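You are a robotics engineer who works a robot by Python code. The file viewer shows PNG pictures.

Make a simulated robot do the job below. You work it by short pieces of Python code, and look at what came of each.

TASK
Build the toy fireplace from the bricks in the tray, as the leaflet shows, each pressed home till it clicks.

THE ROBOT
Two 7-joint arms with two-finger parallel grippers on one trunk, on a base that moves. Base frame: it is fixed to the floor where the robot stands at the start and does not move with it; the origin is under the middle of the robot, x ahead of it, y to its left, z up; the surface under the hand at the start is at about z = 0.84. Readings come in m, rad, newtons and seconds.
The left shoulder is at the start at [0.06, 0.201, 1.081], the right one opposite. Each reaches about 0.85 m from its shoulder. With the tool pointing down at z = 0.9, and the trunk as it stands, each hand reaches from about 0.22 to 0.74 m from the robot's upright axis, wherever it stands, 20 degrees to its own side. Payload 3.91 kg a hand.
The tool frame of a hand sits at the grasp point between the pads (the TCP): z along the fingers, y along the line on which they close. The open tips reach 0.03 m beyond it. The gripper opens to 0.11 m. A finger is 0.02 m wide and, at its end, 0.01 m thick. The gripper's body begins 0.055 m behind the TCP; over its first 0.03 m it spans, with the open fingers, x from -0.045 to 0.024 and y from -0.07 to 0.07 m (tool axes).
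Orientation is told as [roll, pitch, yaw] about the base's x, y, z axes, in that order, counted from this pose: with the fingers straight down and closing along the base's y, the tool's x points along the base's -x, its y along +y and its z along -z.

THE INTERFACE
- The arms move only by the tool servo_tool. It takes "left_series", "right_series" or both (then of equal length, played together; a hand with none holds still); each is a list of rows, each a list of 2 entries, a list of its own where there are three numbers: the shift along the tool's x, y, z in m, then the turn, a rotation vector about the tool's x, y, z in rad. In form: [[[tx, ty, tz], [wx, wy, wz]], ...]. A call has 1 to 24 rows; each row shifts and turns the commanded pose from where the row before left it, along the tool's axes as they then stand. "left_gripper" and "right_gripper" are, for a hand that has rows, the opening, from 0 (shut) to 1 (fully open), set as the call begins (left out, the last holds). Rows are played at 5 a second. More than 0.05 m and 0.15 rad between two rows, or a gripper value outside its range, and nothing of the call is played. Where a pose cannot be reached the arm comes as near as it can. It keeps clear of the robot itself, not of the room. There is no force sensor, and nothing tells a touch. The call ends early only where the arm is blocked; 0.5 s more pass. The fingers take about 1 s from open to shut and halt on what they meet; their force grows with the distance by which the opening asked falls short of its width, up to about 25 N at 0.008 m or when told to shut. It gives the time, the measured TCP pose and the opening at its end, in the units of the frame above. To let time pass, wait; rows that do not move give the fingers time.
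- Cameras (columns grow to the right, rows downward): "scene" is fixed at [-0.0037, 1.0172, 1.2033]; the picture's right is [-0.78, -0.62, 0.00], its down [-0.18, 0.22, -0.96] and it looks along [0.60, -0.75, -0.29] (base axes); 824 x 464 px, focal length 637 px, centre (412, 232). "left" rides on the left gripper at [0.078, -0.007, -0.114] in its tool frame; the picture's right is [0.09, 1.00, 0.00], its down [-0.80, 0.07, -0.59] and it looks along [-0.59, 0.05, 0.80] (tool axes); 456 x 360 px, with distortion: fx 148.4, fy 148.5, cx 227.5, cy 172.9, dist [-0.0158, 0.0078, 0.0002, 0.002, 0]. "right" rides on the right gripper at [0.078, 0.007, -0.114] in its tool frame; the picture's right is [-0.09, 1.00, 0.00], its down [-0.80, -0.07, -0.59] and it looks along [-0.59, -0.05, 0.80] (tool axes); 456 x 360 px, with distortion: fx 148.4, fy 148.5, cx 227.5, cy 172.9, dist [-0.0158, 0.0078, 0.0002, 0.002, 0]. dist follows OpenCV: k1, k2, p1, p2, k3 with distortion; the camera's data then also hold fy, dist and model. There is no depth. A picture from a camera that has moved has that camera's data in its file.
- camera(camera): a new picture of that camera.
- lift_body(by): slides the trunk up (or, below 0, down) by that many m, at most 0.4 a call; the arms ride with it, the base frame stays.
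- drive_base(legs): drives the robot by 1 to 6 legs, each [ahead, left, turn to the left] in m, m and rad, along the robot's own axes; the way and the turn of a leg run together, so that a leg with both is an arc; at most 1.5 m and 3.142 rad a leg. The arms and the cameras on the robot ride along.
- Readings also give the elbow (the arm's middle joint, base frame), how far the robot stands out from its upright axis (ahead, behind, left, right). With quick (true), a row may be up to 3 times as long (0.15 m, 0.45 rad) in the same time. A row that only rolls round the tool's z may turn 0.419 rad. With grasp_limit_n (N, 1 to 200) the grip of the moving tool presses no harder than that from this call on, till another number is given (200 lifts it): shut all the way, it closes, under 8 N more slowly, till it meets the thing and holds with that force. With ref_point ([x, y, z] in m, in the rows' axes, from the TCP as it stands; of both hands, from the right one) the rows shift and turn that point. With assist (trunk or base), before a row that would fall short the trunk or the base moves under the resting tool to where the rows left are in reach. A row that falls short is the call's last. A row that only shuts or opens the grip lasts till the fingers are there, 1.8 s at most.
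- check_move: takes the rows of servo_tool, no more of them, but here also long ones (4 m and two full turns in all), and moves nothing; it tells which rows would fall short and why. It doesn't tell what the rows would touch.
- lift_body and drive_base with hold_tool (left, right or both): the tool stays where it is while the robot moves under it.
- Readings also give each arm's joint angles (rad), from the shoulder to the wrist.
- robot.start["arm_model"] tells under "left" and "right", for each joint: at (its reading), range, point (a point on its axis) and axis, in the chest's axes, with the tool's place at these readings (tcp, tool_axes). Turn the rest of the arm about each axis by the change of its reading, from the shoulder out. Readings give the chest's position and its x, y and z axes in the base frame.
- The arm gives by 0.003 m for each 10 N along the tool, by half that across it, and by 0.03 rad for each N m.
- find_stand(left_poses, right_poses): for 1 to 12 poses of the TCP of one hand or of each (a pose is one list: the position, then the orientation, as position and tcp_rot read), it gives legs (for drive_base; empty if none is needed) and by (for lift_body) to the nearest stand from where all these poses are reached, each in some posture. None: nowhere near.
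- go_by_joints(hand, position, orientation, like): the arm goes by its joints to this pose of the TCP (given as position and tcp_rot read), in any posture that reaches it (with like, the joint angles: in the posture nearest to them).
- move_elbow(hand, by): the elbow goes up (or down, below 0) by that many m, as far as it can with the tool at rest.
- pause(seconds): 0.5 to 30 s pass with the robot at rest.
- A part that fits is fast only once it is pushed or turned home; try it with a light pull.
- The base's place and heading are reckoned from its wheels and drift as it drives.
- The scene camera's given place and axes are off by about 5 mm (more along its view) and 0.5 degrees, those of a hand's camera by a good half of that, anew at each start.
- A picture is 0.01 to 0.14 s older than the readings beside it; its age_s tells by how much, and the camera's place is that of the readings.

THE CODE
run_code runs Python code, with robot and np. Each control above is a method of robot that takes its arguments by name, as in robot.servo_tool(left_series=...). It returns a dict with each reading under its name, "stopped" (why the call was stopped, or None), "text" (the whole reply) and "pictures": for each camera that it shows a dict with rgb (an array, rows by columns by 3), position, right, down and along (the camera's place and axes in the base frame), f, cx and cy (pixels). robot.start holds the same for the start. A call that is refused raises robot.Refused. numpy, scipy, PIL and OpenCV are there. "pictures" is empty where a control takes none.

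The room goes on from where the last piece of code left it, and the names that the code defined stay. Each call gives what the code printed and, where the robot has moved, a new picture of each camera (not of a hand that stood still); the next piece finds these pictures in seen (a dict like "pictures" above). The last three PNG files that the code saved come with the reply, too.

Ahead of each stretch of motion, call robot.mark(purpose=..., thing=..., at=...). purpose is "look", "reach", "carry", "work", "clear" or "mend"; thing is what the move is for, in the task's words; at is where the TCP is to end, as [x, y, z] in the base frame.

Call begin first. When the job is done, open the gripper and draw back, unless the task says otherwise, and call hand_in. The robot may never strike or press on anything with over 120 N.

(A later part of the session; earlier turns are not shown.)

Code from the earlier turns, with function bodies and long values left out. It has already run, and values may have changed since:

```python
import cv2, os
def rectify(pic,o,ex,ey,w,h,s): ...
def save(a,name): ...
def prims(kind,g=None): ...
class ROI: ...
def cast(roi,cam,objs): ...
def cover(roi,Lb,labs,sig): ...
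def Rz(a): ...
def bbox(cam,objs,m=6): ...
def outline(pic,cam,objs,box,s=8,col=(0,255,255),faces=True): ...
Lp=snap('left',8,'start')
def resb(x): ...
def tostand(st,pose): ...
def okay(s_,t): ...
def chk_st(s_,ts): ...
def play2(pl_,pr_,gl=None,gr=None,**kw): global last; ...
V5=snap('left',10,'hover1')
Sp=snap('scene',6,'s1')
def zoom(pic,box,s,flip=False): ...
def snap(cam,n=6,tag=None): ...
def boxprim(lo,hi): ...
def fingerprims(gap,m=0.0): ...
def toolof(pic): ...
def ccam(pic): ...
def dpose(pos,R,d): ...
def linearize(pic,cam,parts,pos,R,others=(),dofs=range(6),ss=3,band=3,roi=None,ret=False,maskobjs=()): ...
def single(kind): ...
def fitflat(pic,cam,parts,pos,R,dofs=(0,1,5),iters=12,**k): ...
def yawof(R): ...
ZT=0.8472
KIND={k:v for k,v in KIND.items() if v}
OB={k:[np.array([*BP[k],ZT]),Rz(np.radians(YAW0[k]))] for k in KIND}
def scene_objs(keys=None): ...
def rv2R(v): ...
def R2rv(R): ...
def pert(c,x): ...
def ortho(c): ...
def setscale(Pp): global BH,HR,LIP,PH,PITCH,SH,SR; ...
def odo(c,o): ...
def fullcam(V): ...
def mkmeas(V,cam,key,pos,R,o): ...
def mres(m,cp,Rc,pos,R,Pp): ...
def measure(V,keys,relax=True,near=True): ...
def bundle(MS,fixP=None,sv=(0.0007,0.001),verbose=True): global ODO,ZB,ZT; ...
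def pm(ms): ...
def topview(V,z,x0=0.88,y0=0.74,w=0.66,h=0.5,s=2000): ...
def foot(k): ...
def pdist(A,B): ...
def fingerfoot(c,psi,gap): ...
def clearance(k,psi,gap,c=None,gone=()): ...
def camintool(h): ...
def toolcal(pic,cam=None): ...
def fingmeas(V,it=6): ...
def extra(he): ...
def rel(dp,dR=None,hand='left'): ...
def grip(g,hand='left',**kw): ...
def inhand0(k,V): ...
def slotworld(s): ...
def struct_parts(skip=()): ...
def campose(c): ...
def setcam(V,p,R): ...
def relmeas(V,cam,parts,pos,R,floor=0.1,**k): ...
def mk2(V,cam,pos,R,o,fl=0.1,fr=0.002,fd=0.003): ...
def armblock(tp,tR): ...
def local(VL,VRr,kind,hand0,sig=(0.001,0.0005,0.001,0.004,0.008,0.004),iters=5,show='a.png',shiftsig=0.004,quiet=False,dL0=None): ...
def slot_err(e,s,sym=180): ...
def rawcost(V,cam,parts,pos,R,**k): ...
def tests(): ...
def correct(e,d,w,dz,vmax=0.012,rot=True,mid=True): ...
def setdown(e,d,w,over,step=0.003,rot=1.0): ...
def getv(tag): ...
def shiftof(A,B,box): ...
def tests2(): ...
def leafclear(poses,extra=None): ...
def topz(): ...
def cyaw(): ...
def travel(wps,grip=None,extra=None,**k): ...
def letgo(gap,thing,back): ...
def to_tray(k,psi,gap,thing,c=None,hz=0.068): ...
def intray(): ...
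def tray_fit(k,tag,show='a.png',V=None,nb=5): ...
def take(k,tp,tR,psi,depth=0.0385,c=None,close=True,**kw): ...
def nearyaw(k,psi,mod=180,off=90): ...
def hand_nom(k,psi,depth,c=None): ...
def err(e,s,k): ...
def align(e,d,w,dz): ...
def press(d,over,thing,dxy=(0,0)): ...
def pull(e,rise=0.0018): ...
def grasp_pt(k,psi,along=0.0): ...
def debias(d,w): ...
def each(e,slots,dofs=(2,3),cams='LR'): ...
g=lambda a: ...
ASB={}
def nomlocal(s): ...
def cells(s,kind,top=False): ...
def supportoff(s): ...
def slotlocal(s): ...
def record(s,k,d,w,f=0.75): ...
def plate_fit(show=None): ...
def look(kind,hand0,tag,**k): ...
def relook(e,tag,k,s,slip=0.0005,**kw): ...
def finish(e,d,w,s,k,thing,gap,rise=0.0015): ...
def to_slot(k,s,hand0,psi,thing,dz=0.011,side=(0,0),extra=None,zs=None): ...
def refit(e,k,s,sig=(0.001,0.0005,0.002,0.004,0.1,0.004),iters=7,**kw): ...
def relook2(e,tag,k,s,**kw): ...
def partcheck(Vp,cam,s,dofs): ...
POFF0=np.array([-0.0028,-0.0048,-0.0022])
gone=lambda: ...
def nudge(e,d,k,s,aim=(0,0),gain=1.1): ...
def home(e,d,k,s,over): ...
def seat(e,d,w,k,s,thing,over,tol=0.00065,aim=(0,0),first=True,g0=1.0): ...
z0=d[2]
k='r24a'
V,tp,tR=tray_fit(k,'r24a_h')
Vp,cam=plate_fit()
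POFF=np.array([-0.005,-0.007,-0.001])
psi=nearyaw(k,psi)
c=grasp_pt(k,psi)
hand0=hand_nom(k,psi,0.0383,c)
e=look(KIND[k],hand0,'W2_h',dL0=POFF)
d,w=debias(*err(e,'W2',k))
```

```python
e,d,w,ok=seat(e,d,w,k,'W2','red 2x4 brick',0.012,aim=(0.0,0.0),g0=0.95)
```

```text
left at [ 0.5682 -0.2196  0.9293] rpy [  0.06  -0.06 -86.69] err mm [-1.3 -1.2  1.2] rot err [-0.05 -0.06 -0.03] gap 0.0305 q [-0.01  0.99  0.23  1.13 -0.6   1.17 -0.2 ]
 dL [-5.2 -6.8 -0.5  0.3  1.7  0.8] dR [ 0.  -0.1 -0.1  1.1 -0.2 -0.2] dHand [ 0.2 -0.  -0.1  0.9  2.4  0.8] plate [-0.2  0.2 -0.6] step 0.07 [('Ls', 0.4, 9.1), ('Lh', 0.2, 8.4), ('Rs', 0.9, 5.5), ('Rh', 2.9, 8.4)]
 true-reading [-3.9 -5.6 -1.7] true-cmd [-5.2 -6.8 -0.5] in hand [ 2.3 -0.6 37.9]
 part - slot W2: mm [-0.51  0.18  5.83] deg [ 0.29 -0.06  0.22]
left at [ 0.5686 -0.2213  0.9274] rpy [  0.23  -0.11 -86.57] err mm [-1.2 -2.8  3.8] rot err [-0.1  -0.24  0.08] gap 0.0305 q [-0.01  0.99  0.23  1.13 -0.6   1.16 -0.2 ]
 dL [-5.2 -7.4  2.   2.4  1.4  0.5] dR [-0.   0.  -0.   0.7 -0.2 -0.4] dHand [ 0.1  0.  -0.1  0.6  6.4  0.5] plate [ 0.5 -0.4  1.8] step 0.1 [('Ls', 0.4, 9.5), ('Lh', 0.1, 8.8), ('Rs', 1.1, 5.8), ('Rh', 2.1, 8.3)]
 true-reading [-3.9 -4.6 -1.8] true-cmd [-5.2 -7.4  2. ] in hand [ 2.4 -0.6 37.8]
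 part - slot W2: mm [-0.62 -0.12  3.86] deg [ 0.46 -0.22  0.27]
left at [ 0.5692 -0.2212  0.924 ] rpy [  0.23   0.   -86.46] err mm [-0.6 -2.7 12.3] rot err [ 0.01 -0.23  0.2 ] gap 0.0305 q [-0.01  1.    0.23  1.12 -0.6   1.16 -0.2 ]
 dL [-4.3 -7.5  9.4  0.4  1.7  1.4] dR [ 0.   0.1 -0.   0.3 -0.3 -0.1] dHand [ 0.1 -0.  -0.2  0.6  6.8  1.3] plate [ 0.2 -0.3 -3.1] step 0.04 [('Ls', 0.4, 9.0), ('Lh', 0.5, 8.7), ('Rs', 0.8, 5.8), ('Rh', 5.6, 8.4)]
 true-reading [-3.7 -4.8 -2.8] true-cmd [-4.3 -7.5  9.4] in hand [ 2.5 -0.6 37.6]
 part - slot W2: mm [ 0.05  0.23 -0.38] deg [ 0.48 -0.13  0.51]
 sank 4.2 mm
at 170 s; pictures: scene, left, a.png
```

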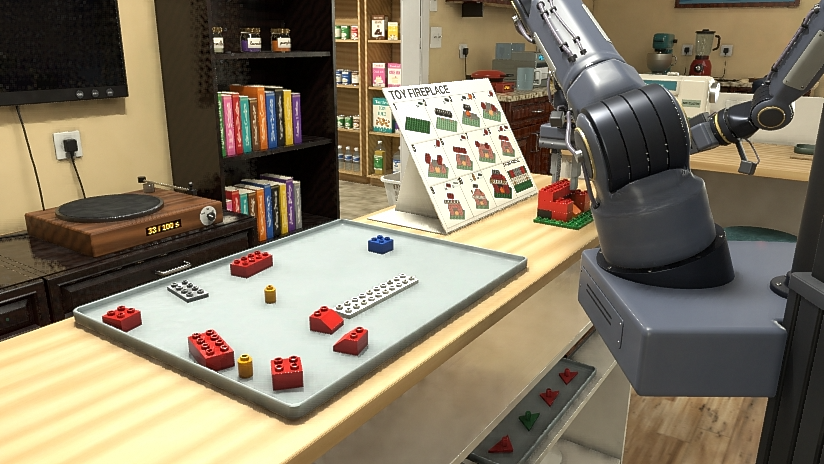

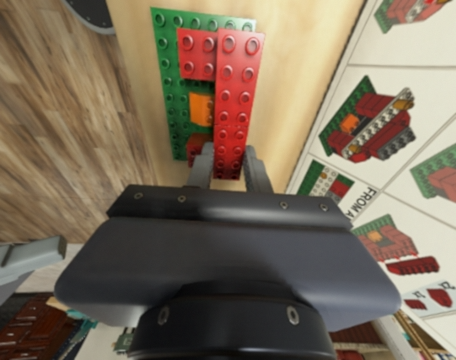

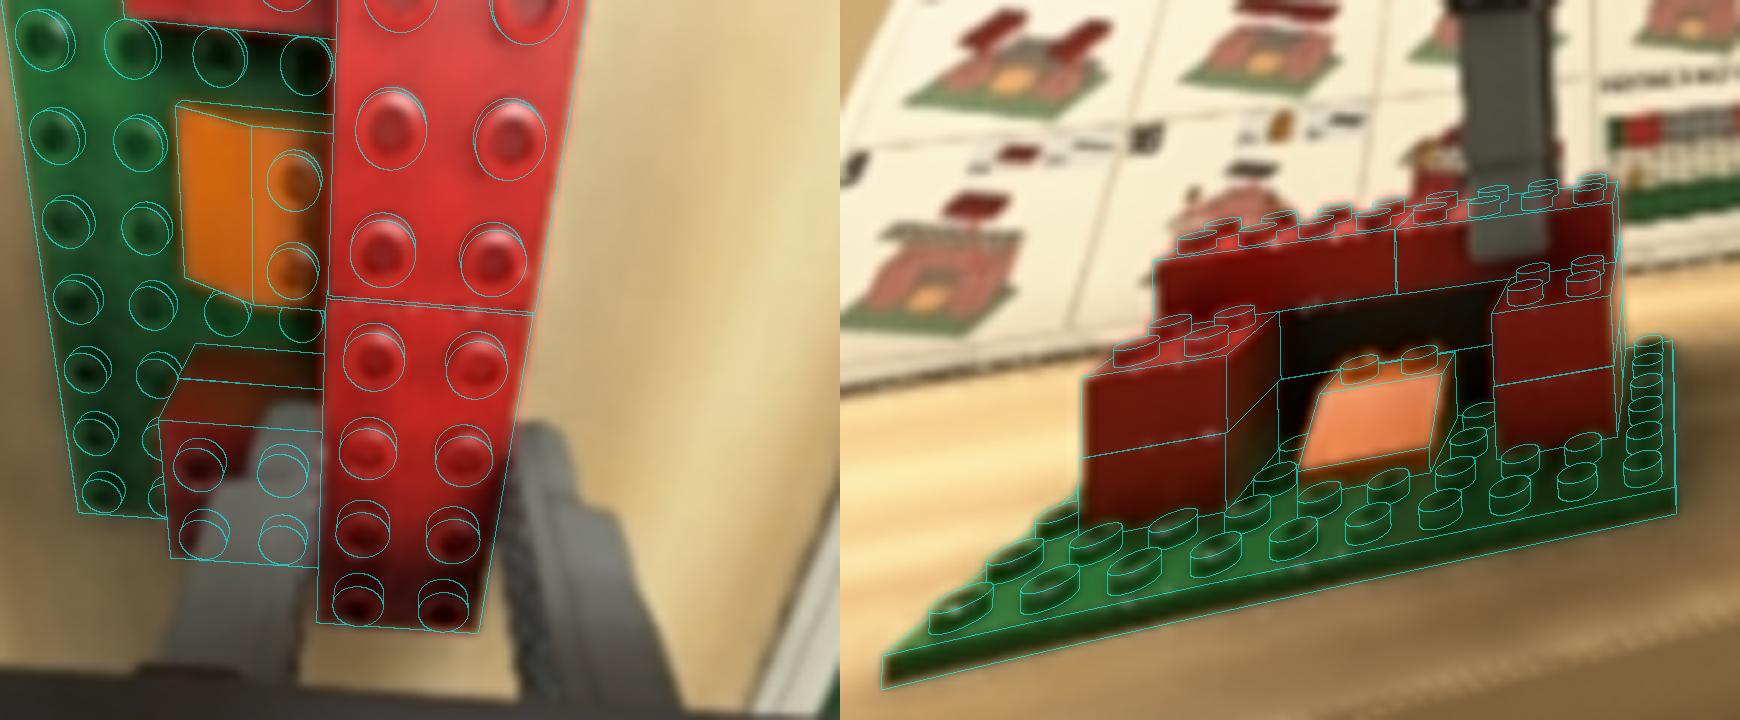

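```python
def tv(V,z,x0,y0,w_,h_,s=6000):
    a=rectify(fullcam(V),np.array([x0,y0,z]),np.array([0,-1,0]),np.array([-1,0,0]),w_,h_,s);a=np.ascontiguousarray(np.clip(a,0,255).astype(np.uint8))
    for yy in np.arange(0.64,0.711,0.01): cv2.line(a,(int((y0-yy)*s),0),(int((y0-yy)*s),a.shape[0]),(0,0,255),1) if abs(yy-0.67)<1e-6 or abs(yy-0.68)<1e-6 else None
    return a
ims=[tv(V_,ZT+0.010,0.62,0.70,0.06,0.17) for V_ in (getv('r22d_h'),V5,getv('k24a_h'),Lp,Sp)]
save(np.concatenate(ims,1),'a.png')
save(zoom(Sp,(60,290,340,430),6),'b.png')
```

```text
at 170 s; pictures: a.png, b.png
```

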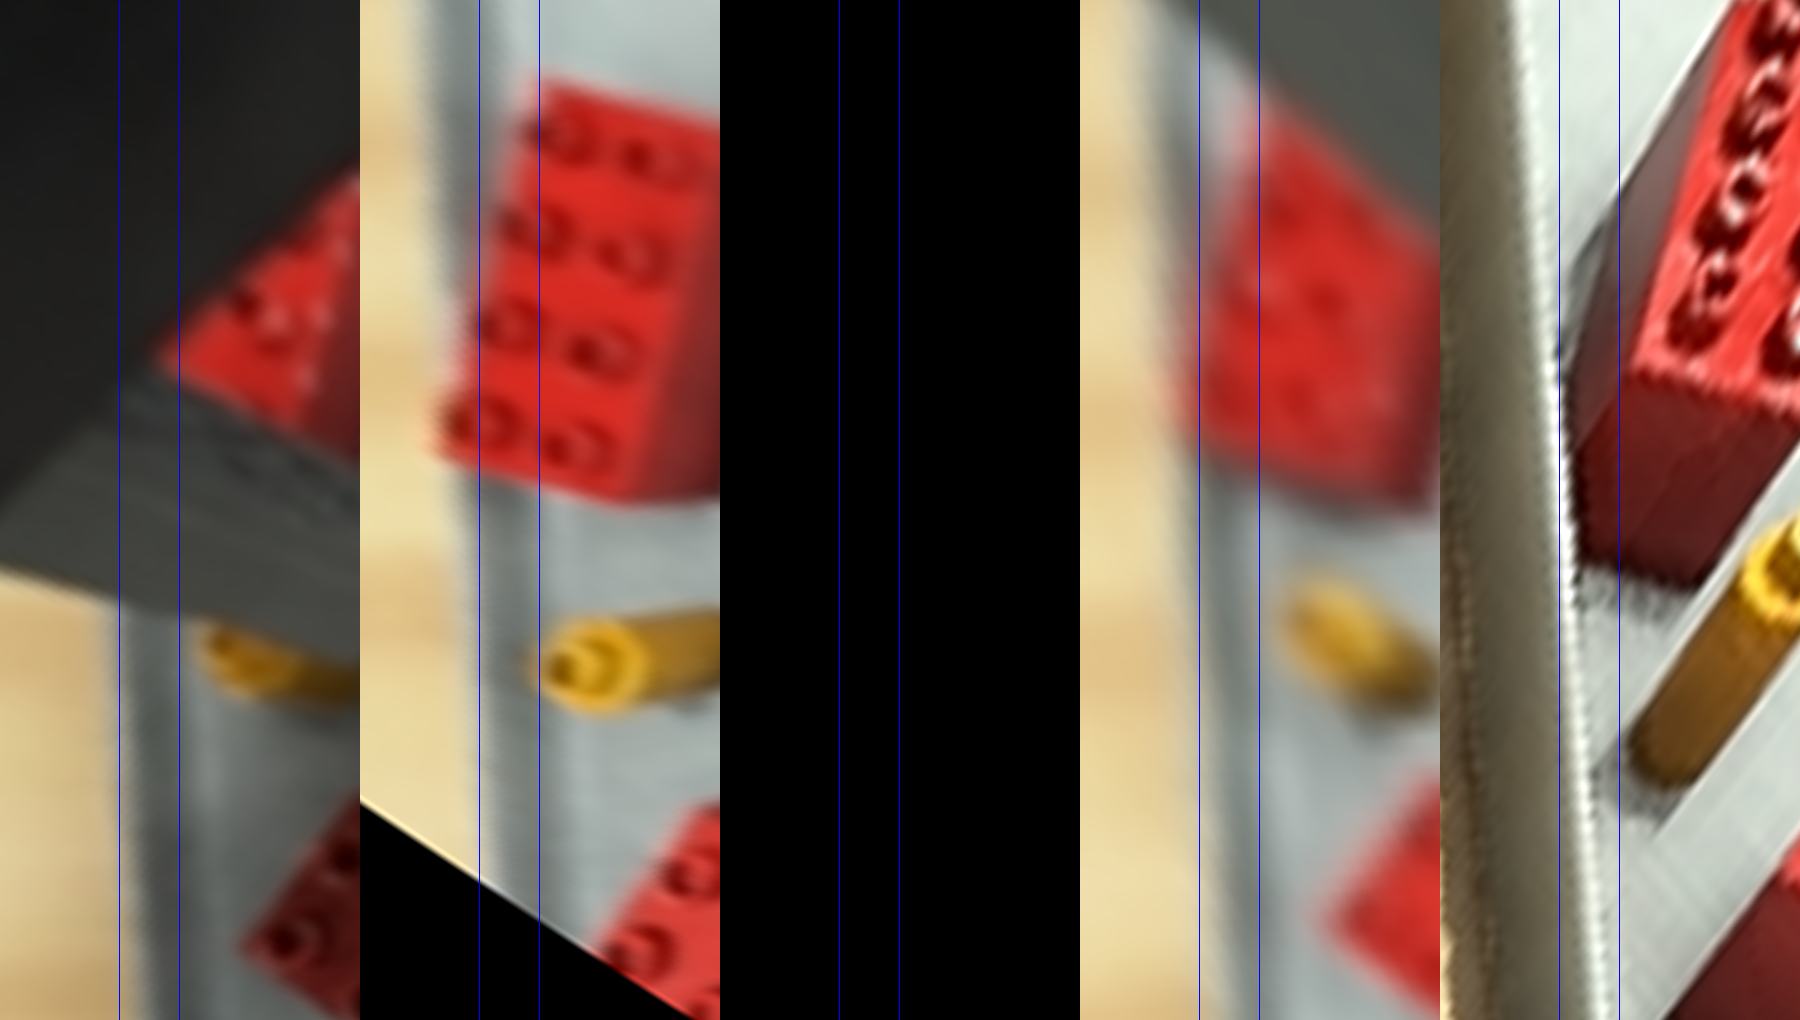

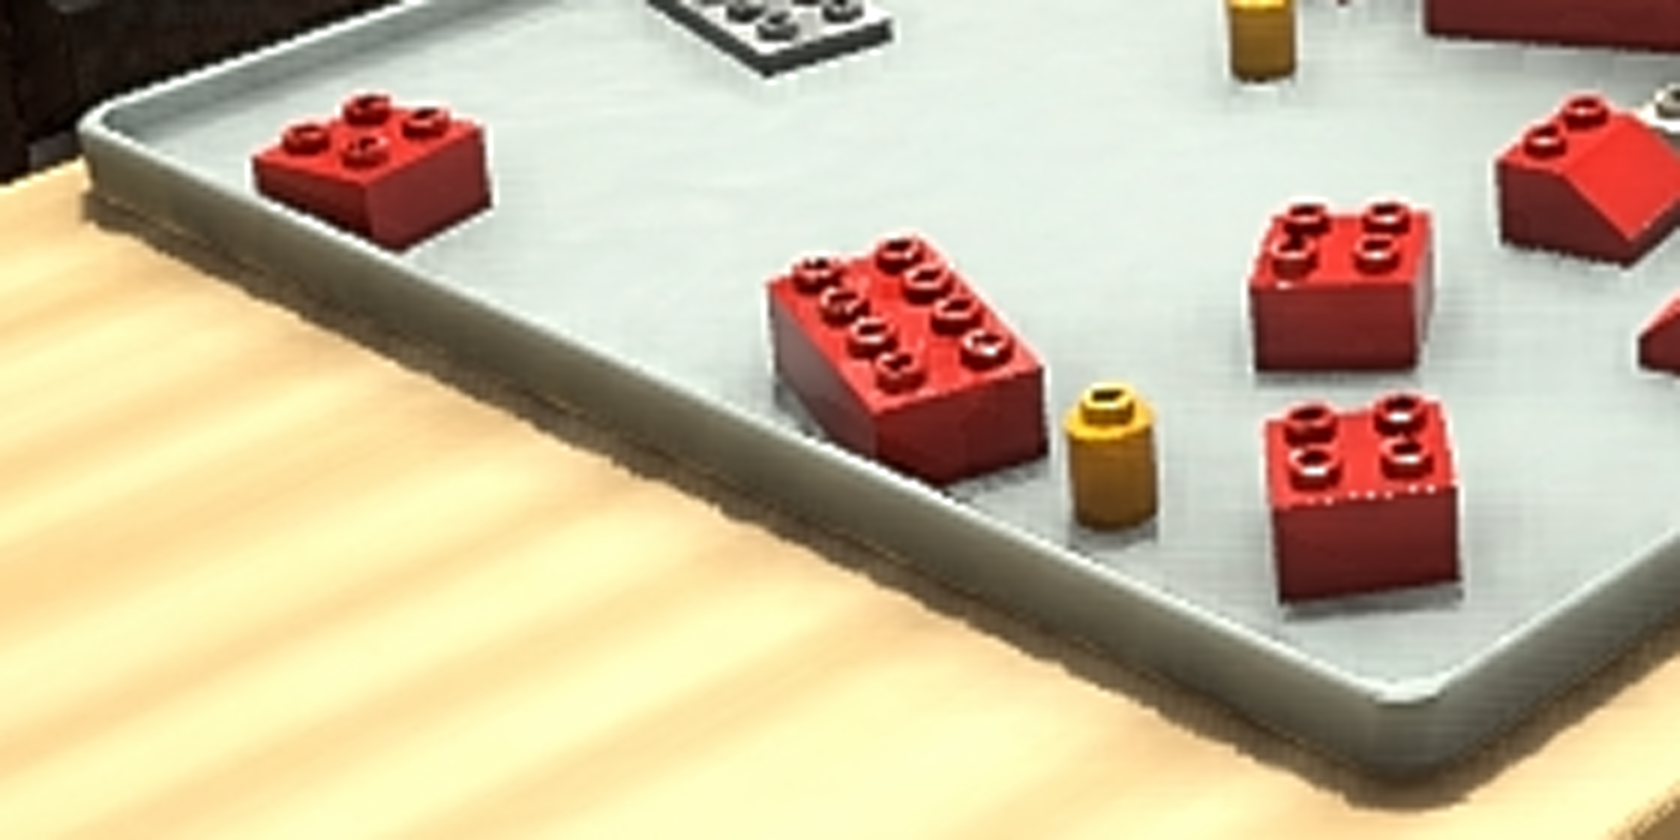

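```python
RIMY=lambda x_:0.6765+0.084*(x_-0.487)
def rimclear(c,psi,gap): return round(min(float((RIMY(f[:,0])-f[:,1]).min()) for f in fingerfoot(c,psi,gap+0.002))*1e3,1)
finish(e,d,w,'W2',k,'red 2x4 brick',0.043,rise=0.002)
k='r22a';psi=nearyaw(k,50);print(psi,clearance(k,psi,0.046,gone=gone()),rimclear(OB[k][0],psi,0.043))
TOFF=np.array([-0.0028,-0.0005,-0.0022])
to_tray(k,psi,0.043,'red 2x2 brick',c=grasp_pt(k,psi))
V,tp,tR=tray_fit(k,'r22a_h');Vp,cam=plate_fit();partcheck(Vp,cam,'W2',(2,3))
save(g(zoom(Vp,(245,35,400,150),8,True)),'b.png')
```

```text
left at [ 0.5687 -0.22    0.9257] rpy [  0.29  -0.11 -86.8 ] err mm [-1.1 -1.5  0.3] rot err [-0.1  -0.29 -0.15] gap 0.0305 q [-0.01  0.99  0.23  1.13 -0.6   1.16 -0.2 ]
 PULL: hand rose 1.7 mm; plate rose 2.0 mm (right cam); plate moved against hand [ 0.    0.01 -0.06]
 as built W2 [ 0.63 -0.14  0.45]
left at [ 0.5684 -0.22    0.9247] rpy [  0.17  -0.11 -86.8 ] err mm [-1.4 -1.5  1. ] rot err [-0.1  -0.18 -0.15] gap 0.0425 q [-0.01  0.99  0.23  1.13 -0.6   1.16 -0.2 ]
53.097376303042196 [('y1', 21.1), ('r24f', 46.0)] 13.2
 rows 22 leaflet clearance 0.08
left at [0.4646 0.6327 0.9156] rpy [ 0.11 -0.17 53.4 ] err mm [-5.  -1.   0.9] rot err [ 0.21 -0.01  0.3 ] gap 0.0425 q [ 1.39  0.51 -0.9   1.67  0.74  0.95 -0.73]
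 dv [ 1.   1.2  1.4  1.1 -0.7 -0.5] r22a moved [ 0.3 -0.3  4.1] [('r22a', 1), ('y1', 2), ('s2', 0), ('s1', 1), ('y2', 2)] true-cmd [-5.4 -0.5 -0.6]
 part in tool [ 0.3 -3.2 69.6] yaw -36.7 tool [ 0.19  0.13 53.44]
 plate [ 0.5305 -0.1927  0.8396] 3.09 moved [-0.3  0.9  0. ] 6.5
 check W2 [-0.    0.    0.11] [0.21 0.   0.  ] 7.2
at 177 s; pictures: scene, left, a.png, b.png
```

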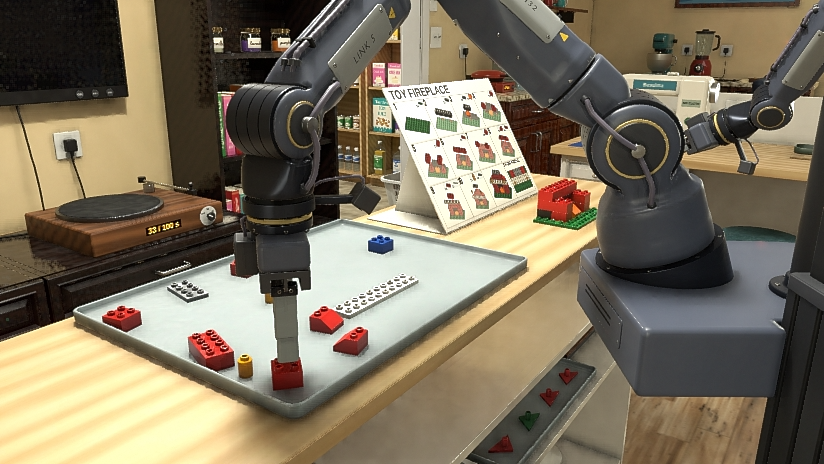

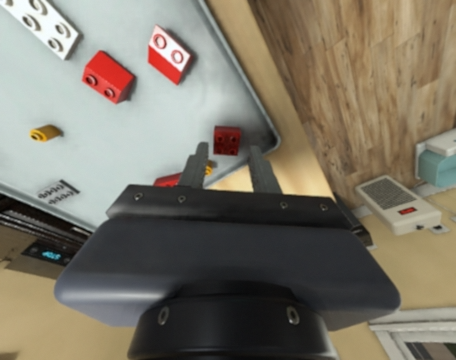

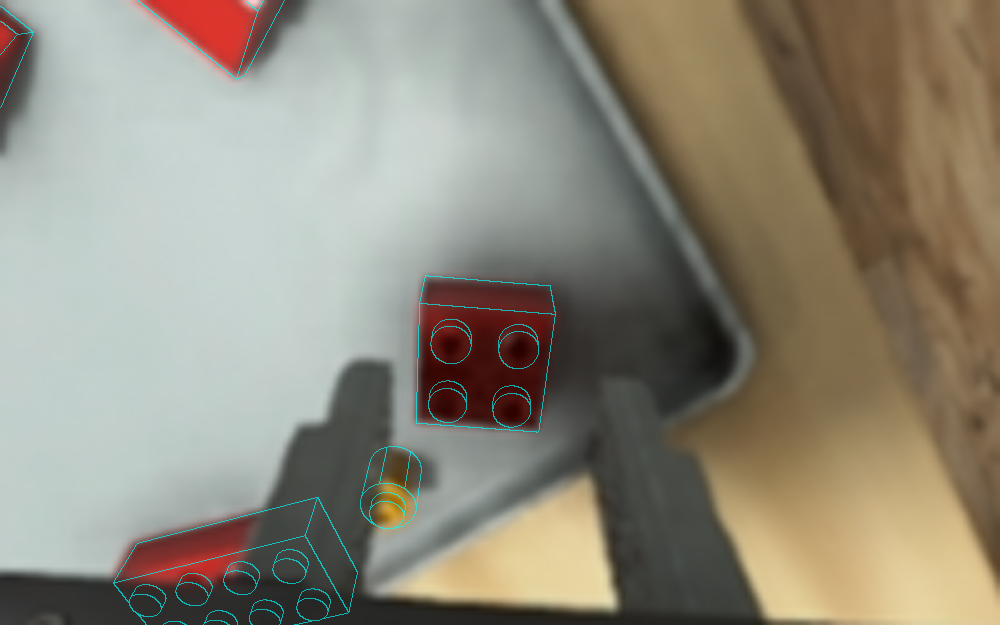

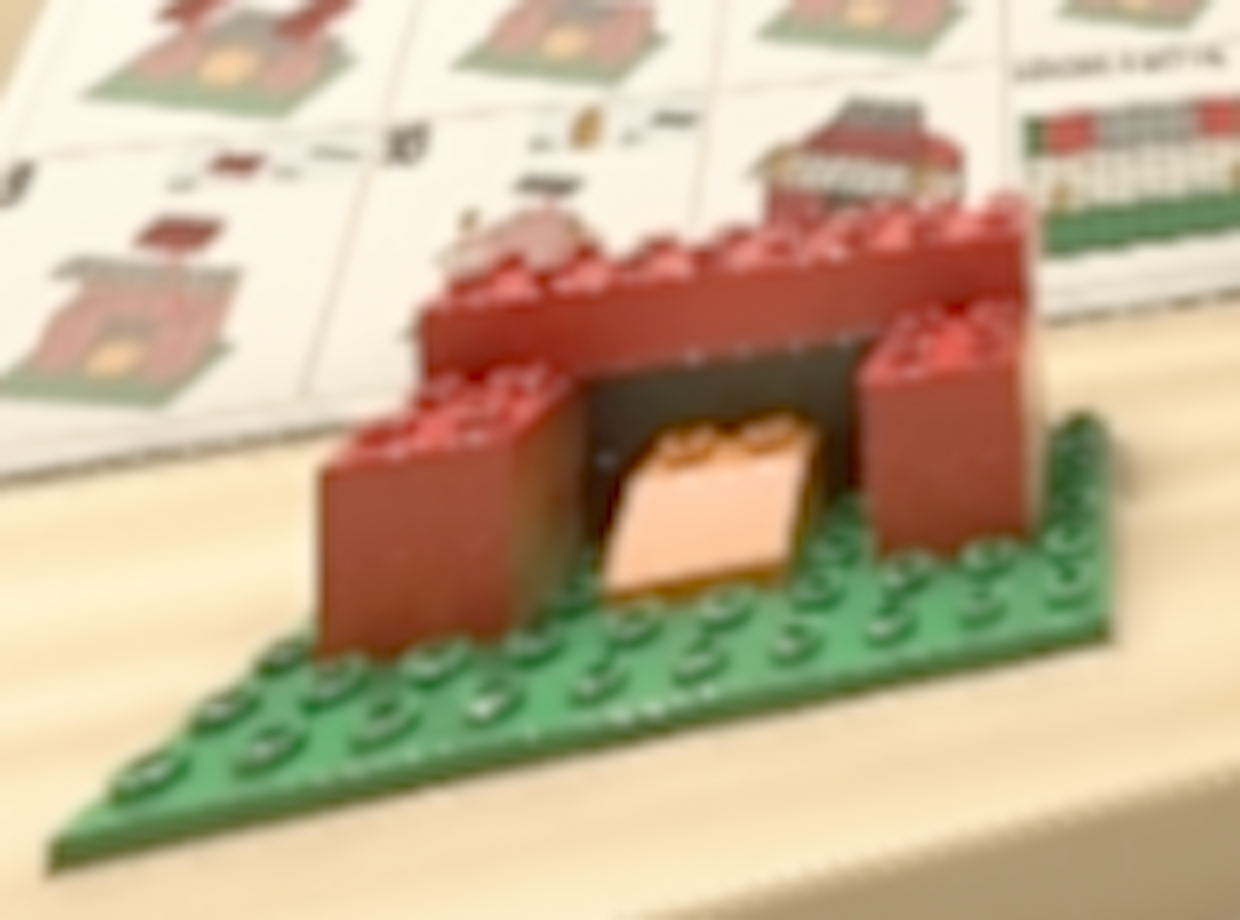

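```python
import inspect
V,tp,tR=tray_fit(k,'r22a_h2')
psi=nearyaw(k,psi); print(psi); c=grasp_pt(k,psi); print(c, clearance(k,psi,0.0425,gone=gone()), rimclear(c,psi,0.0425))
Vp,cam=plate_fit(); save(g(zoom(Vp,(245,35,400,150),8,True)),'b.png')
import dis
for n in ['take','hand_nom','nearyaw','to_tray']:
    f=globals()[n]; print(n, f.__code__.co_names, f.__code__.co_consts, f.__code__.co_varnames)
```

```text
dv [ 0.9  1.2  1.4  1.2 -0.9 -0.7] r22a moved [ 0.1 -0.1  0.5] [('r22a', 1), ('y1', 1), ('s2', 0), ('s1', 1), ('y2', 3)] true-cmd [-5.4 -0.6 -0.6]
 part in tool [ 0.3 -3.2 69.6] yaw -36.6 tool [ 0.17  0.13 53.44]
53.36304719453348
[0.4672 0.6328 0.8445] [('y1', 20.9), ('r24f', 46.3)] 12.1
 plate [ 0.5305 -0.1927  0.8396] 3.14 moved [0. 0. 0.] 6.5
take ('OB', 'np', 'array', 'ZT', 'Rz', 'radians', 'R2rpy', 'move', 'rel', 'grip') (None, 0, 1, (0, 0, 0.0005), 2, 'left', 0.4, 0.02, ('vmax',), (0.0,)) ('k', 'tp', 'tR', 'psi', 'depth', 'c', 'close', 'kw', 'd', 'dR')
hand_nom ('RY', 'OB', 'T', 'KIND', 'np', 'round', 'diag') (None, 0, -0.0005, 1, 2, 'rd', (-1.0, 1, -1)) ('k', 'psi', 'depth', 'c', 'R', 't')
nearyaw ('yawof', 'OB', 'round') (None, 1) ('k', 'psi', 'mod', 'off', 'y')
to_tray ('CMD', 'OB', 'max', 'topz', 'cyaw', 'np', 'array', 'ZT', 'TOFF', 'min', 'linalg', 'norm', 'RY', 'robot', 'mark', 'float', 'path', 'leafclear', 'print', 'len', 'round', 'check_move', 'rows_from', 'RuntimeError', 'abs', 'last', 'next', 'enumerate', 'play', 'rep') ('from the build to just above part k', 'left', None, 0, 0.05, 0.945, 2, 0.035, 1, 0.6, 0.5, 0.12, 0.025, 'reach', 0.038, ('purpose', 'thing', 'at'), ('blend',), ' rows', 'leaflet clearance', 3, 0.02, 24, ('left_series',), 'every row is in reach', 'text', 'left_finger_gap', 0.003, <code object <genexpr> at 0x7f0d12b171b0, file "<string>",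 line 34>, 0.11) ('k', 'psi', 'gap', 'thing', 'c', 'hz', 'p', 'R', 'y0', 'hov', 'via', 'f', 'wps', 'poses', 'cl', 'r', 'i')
at 177 s; pictures: a.png, b.png
```

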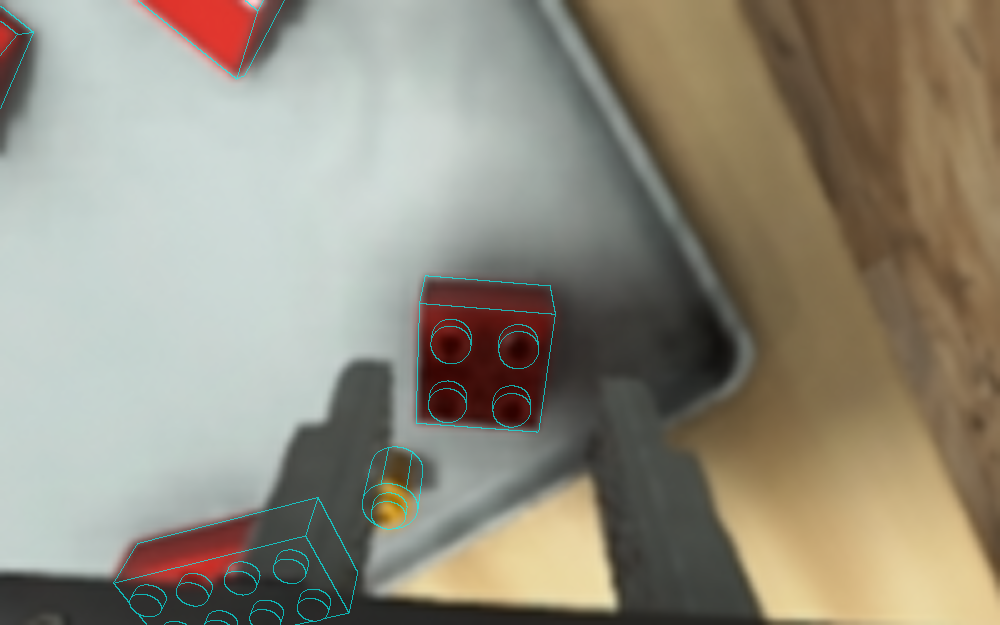

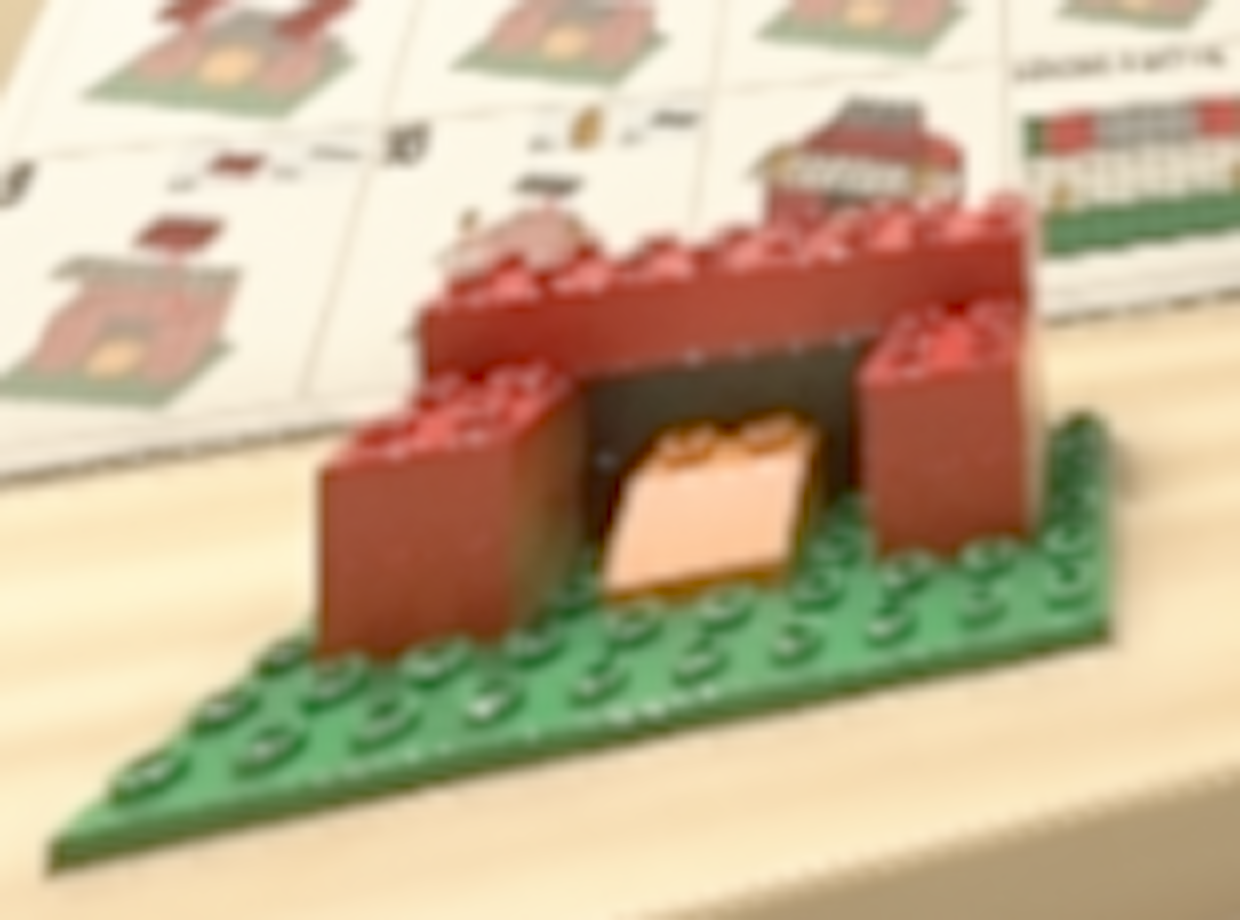

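```python
POFF=POFF0.copy()
robot.mark(purpose='reach',thing='red 2x2 brick',at=[float(c[0]),float(c[1]),ZT+0.0385])
take(k,tp,tR,psi,c=c,depth=0.0385)
hand0=hand_nom(k,psi,0.038,c)
to_slot(k,'P3',hand0,0,'red 2x2 brick',side=(-0.0035,0))
e=look(KIND[k],hand0,'P3_h',dL0=POFF); d,w=debias(*err(e,'P3',k)); print(d*1e3,np.degrees(w))
```

```text
left at [0.4679 0.6324 0.8834] rpy [ 0.17 -0.06 53.34] err mm [-4.6 -1.  -0.7] rot err [0.15 0.1  0.32] gap 0.0425 q [ 1.42  0.58 -0.85  1.67  0.8   0.9  -0.76]
left at [0.4684 0.6304 0.8847] rpy [ 0.11  0.06 53.34] err mm [-4.1 -3.   0.6] rot err [0.02 0.13 0.32] gap 0.0306 q [ 1.42  0.58 -0.85  1.67  0.8   0.9  -0.76]
 rows 21 leaflet clearance 0.117
left at [ 0.5285 -0.1425  0.9362] rpy [-0.11 -0.34  3.32] err mm [-1.  -2.1  1.1] rot err [-0.1  -0.35  0.21] gap 0.0306 q [-0.02  0.75  0.16  1.56 -0.56  0.97  1.44]
 dL [-3.1 -4.4 -1.7  3.9  0.1 -0.3] dR [-0.  -0.   0.   0.3  0.  -0.5] dHand [ 0.7  0.  -0.3 -0.8  4.   0.3] plate [-0.1  0.  -0.3] step 0.13 [('Ls', 0.7, 7.9), ('Lh', 0.6, 7.2), ('Rs', 0.8, 5.5), ('Rh', 2.9, 5.3)]
 true-reading [-2.1 -2.3 -2.7] true-cmd [-3.1 -4.4 -1.7] in hand [ 2.7 -0.5 37.7]
 part - slot P3: mm [-4.25  0.46 11.88] deg [0.17 0.08 0.31]
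[-4.2645  0.2237 11.8848] [0.1649 0.092  0.1938]
at 184 s; pictures: scene, left, a.png
```

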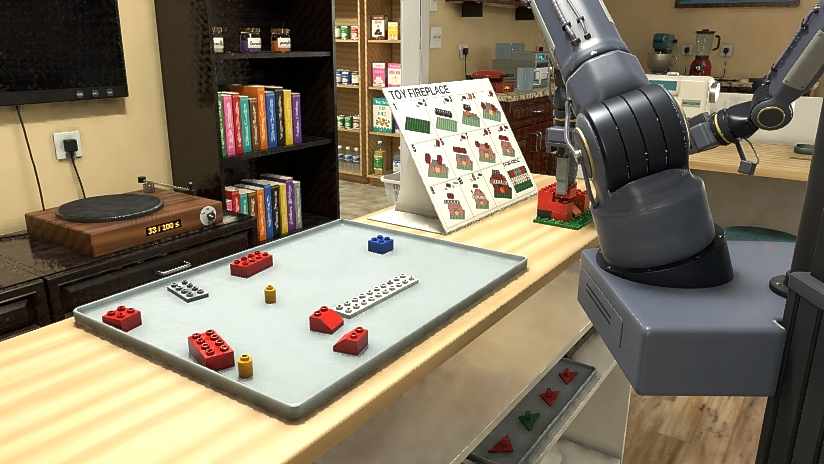

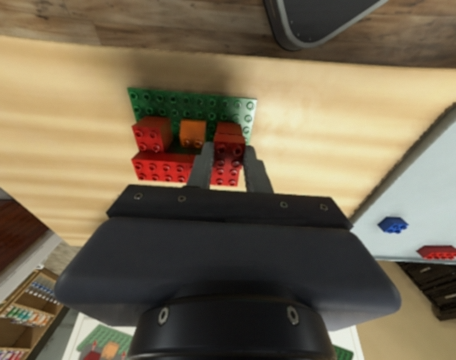

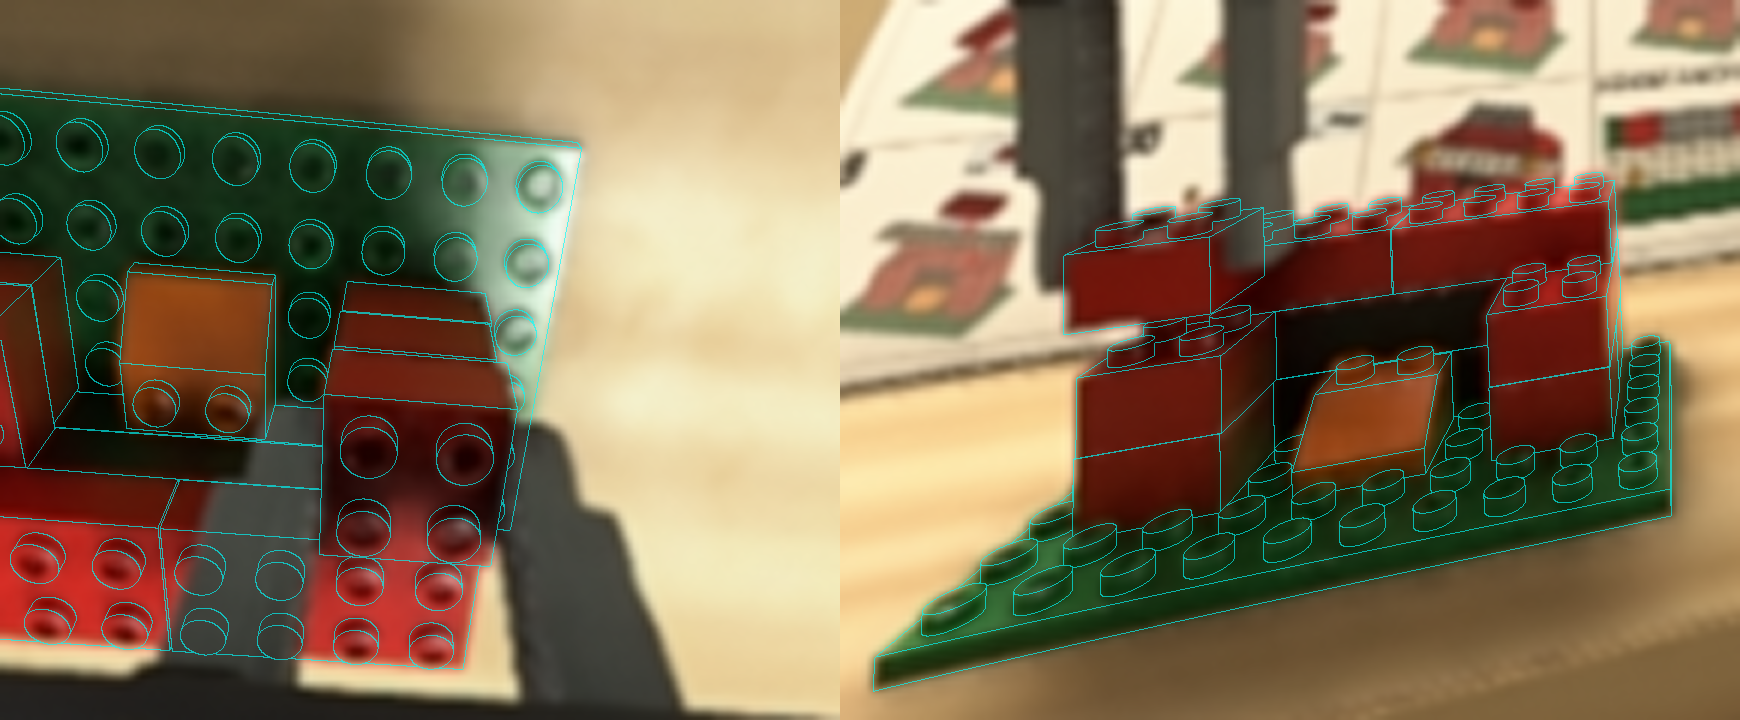

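```python
e,d,w,ok=seat(e,d,w,k,'P3','red 2x2 brick',0.0105,aim=(-0.0001,0),g0=0.9); print(ok,d*1e3,np.degrees(w))
```

```text
left at [ 0.5327 -0.1409  0.928 ] rpy [-0.06 -0.34  3.32] err mm [-0.5 -0.3 -0.9] rot err [-0.04 -0.35  0.21] gap 0.0306 q [-0.01  0.76  0.15  1.55 -0.56  0.96  1.43]
 dL [-3.1 -3.9 -1.8  0.8 -0.6 -1.3] dR [ 0.1 -0.   0.   0.7  0.4  0.1] dHand [ 0.1 -0.  -0.2 -0.1 -6.4  0.6] plate [-0.2  0.2  0.5] step 0.32 [('Ls', 0.2, 7.9), ('Lh', 0.5, 7.2), ('Rs', 0.8, 5.4), ('Rh', 1.9, 4.2)]
 true-reading [-2.6 -3.6 -0.9] true-cmd [-3.1 -3.9 -1.8] in hand [ 2.8 -0.5 37.4]
 part - slot P3: mm [-0.38  0.29  5.78] deg [ 0.07 -0.49  0.25]
left at [ 0.5325 -0.142   0.9275] rpy [-0.11 -0.34  3.32] err mm [-0.9 -1.2  3. ] rot err [-0.1  -0.35  0.21] gap 0.0306 q [-0.01  0.76  0.15  1.55 -0.57  0.96  1.43]
 dL [-3.7 -4.5  1.3  2.8  1.2 -0.3] dR [0.  0.  0.  0.  0.1 0. ] dHand [ 0.1 -0.  -0.1  0.4 -0.9 -0.7] plate [ 0.2 -0.3  0.5] step 0.11 [('Ls', 0.5, 7.6), ('Lh', 0.1, 6.8), ('Rs', 0.2, 5.4), ('Rh', 0.6, 3.6)]
 true-reading [-2.8 -3.3 -1.7] true-cmd [-3.7 -4.5  1.3] in hand [ 2.8 -0.6 37.3]
 part - slot P3: mm [-1.02 -0.18  4.51] deg [ 0.11 -0.2   0.23]
NOT CENTRED
False [-1.0093 -0.2349  4.509 ] [ 0.1244 -0.1952  0.1203]
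at 186 s; pictures: scene, left, a.png
```

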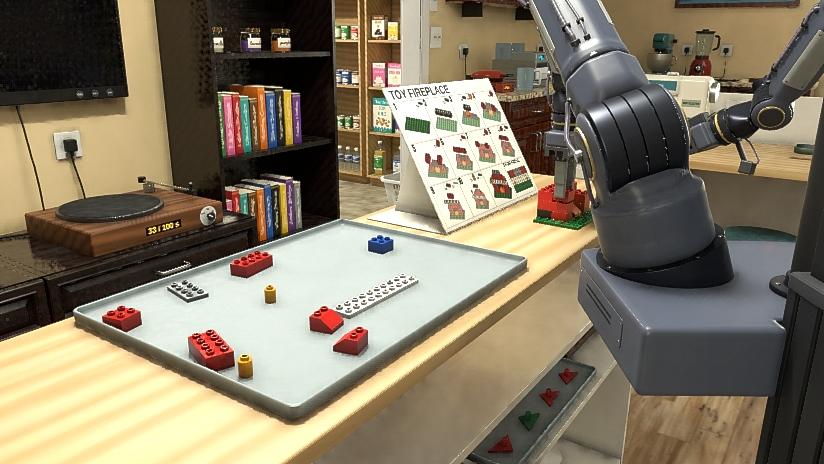

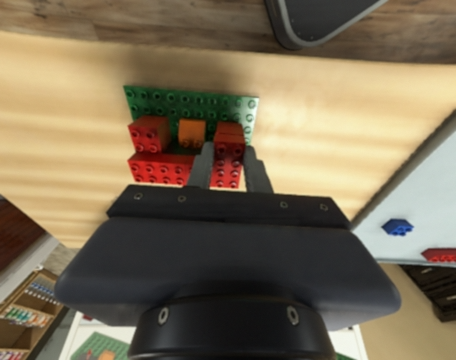

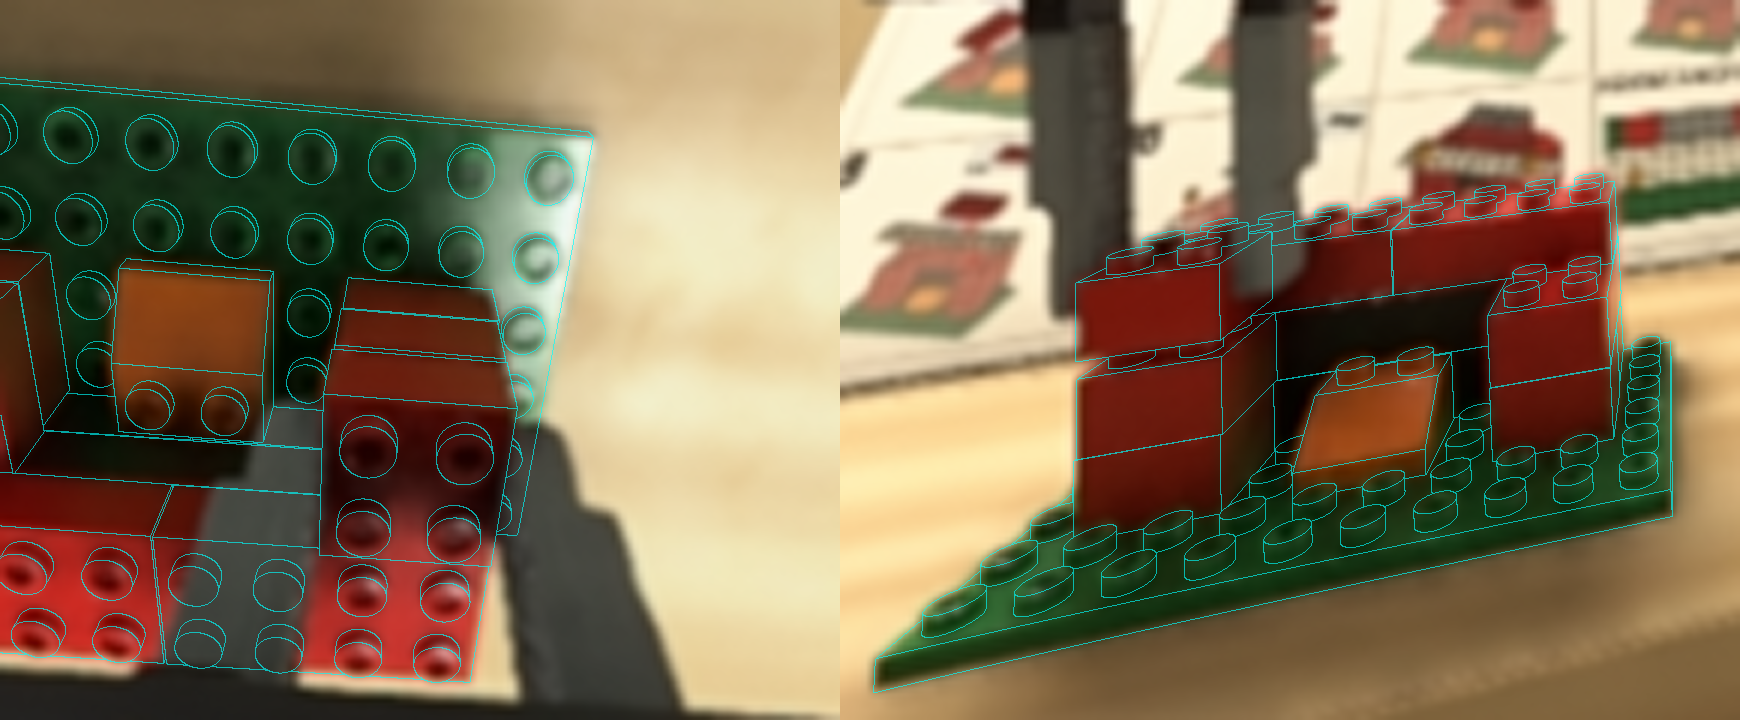

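```python
e,d,w=nudge(e,d,k,'P3',aim=(0,0),gain=1.1); print(d*1e3,np.degrees(w))
```

```text
left at [ 0.5345 -0.1428  0.9269] rpy [-0.06 -0.34  3.32] err mm [-0.1 -2.3  3. ] rot err [-0.04 -0.35  0.21] gap 0.0306 q [-0.01  0.77  0.15  1.54 -0.56  0.96  1.43]
 dL [-3.5 -5.1  1.6  1.7 -0.2 -0.5] dR [-0.   0.1  0.   0.3  0.1 -0.2] dHand [-0.1 -0.1 -0.   0.  -4.4  0.4] plate [ 0.3 -0.2 -2.9] step 0.09 [('Ls', 0.1, 7.7), ('Lh', 0.9, 7.1), ('Rs', 0.5, 5.2), ('Rh', 1.1, 3.5)]
 true-reading [-3.4 -2.9 -1.3] true-cmd [-3.5 -5.1  1.6] in hand [ 2.7 -0.6 37.3]
 part - slot P3: mm [ 0.09 -0.49  4.27] deg [ 0.19 -0.46  0.38]
[ 0.1131 -0.4859  4.2689] [ 0.2092 -0.453   0.2703]
at 187 s; pictures: scene
```

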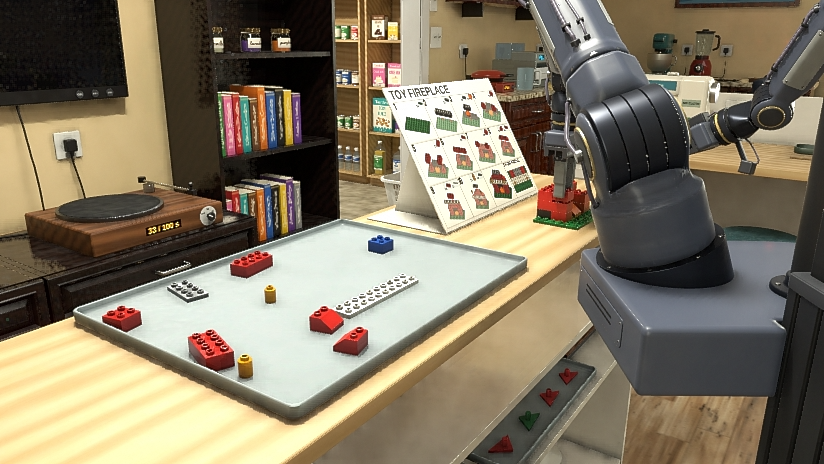

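```python
A=getv('P3_tR');B=getv('P3_nR')
save(np.hstack([g(zoom(A,(325,70,385,125),14,True)),g(zoom(B,(325,70,385,125),14,True))]),'b.png')
e2=refit(e,k,'P3'); print(type(e2))
print(ASB)
print(supportoff('P3'))
```

```text
dL [-3.7 -5.1  1.8  1.9  0.7 -0.4] dR [ 0.   0.1  0.   0.4  0.  -0.1] dHand [-0.1 -0.   0.2  0.1 -2.7  0.3] plate [-0.1  0.  -0.4] step 0.07 [('Ls', 0.2, 7.6), ('Lh', 1.0, 7.1), ('Rs', 0.8, 5.2), ('Rh', 1.1, 3.5)]
 in hand [ 2.6 -0.6 37.5]
 part - slot P3: mm [ 0.08 -0.45  4.23] deg [ 0.2  -0.57  0.4 ]
<class 'tuple'>
{'A': array([0.0001, 0.    , 0.003 ]), 'B': array([ 0.0008, -0.0001,  0.009 ]), 'C': array([ 0.0006, -0.0003,  0.0066]), 'O': array([-0.0001, -0.    , -0.0029]), 'P1': array([0.    , 0.0001, 0.0012]), 'P2': array([ 0.0001, -0.0005, -0.0027]), 'Q1': array([ 0.0002, -0.0003, -0.0009]), 'Q2': array([ 0.0004, -0.0004,  0.0044]), 'W1': array([0.0006, 0.0001, 0.0046]), 'W2': array([ 0.0006, -0.0001,  0.0004])}
[ 0.0002 -0.0003 -0.0009]
at 187 s; pictures: b.png, a.png
```

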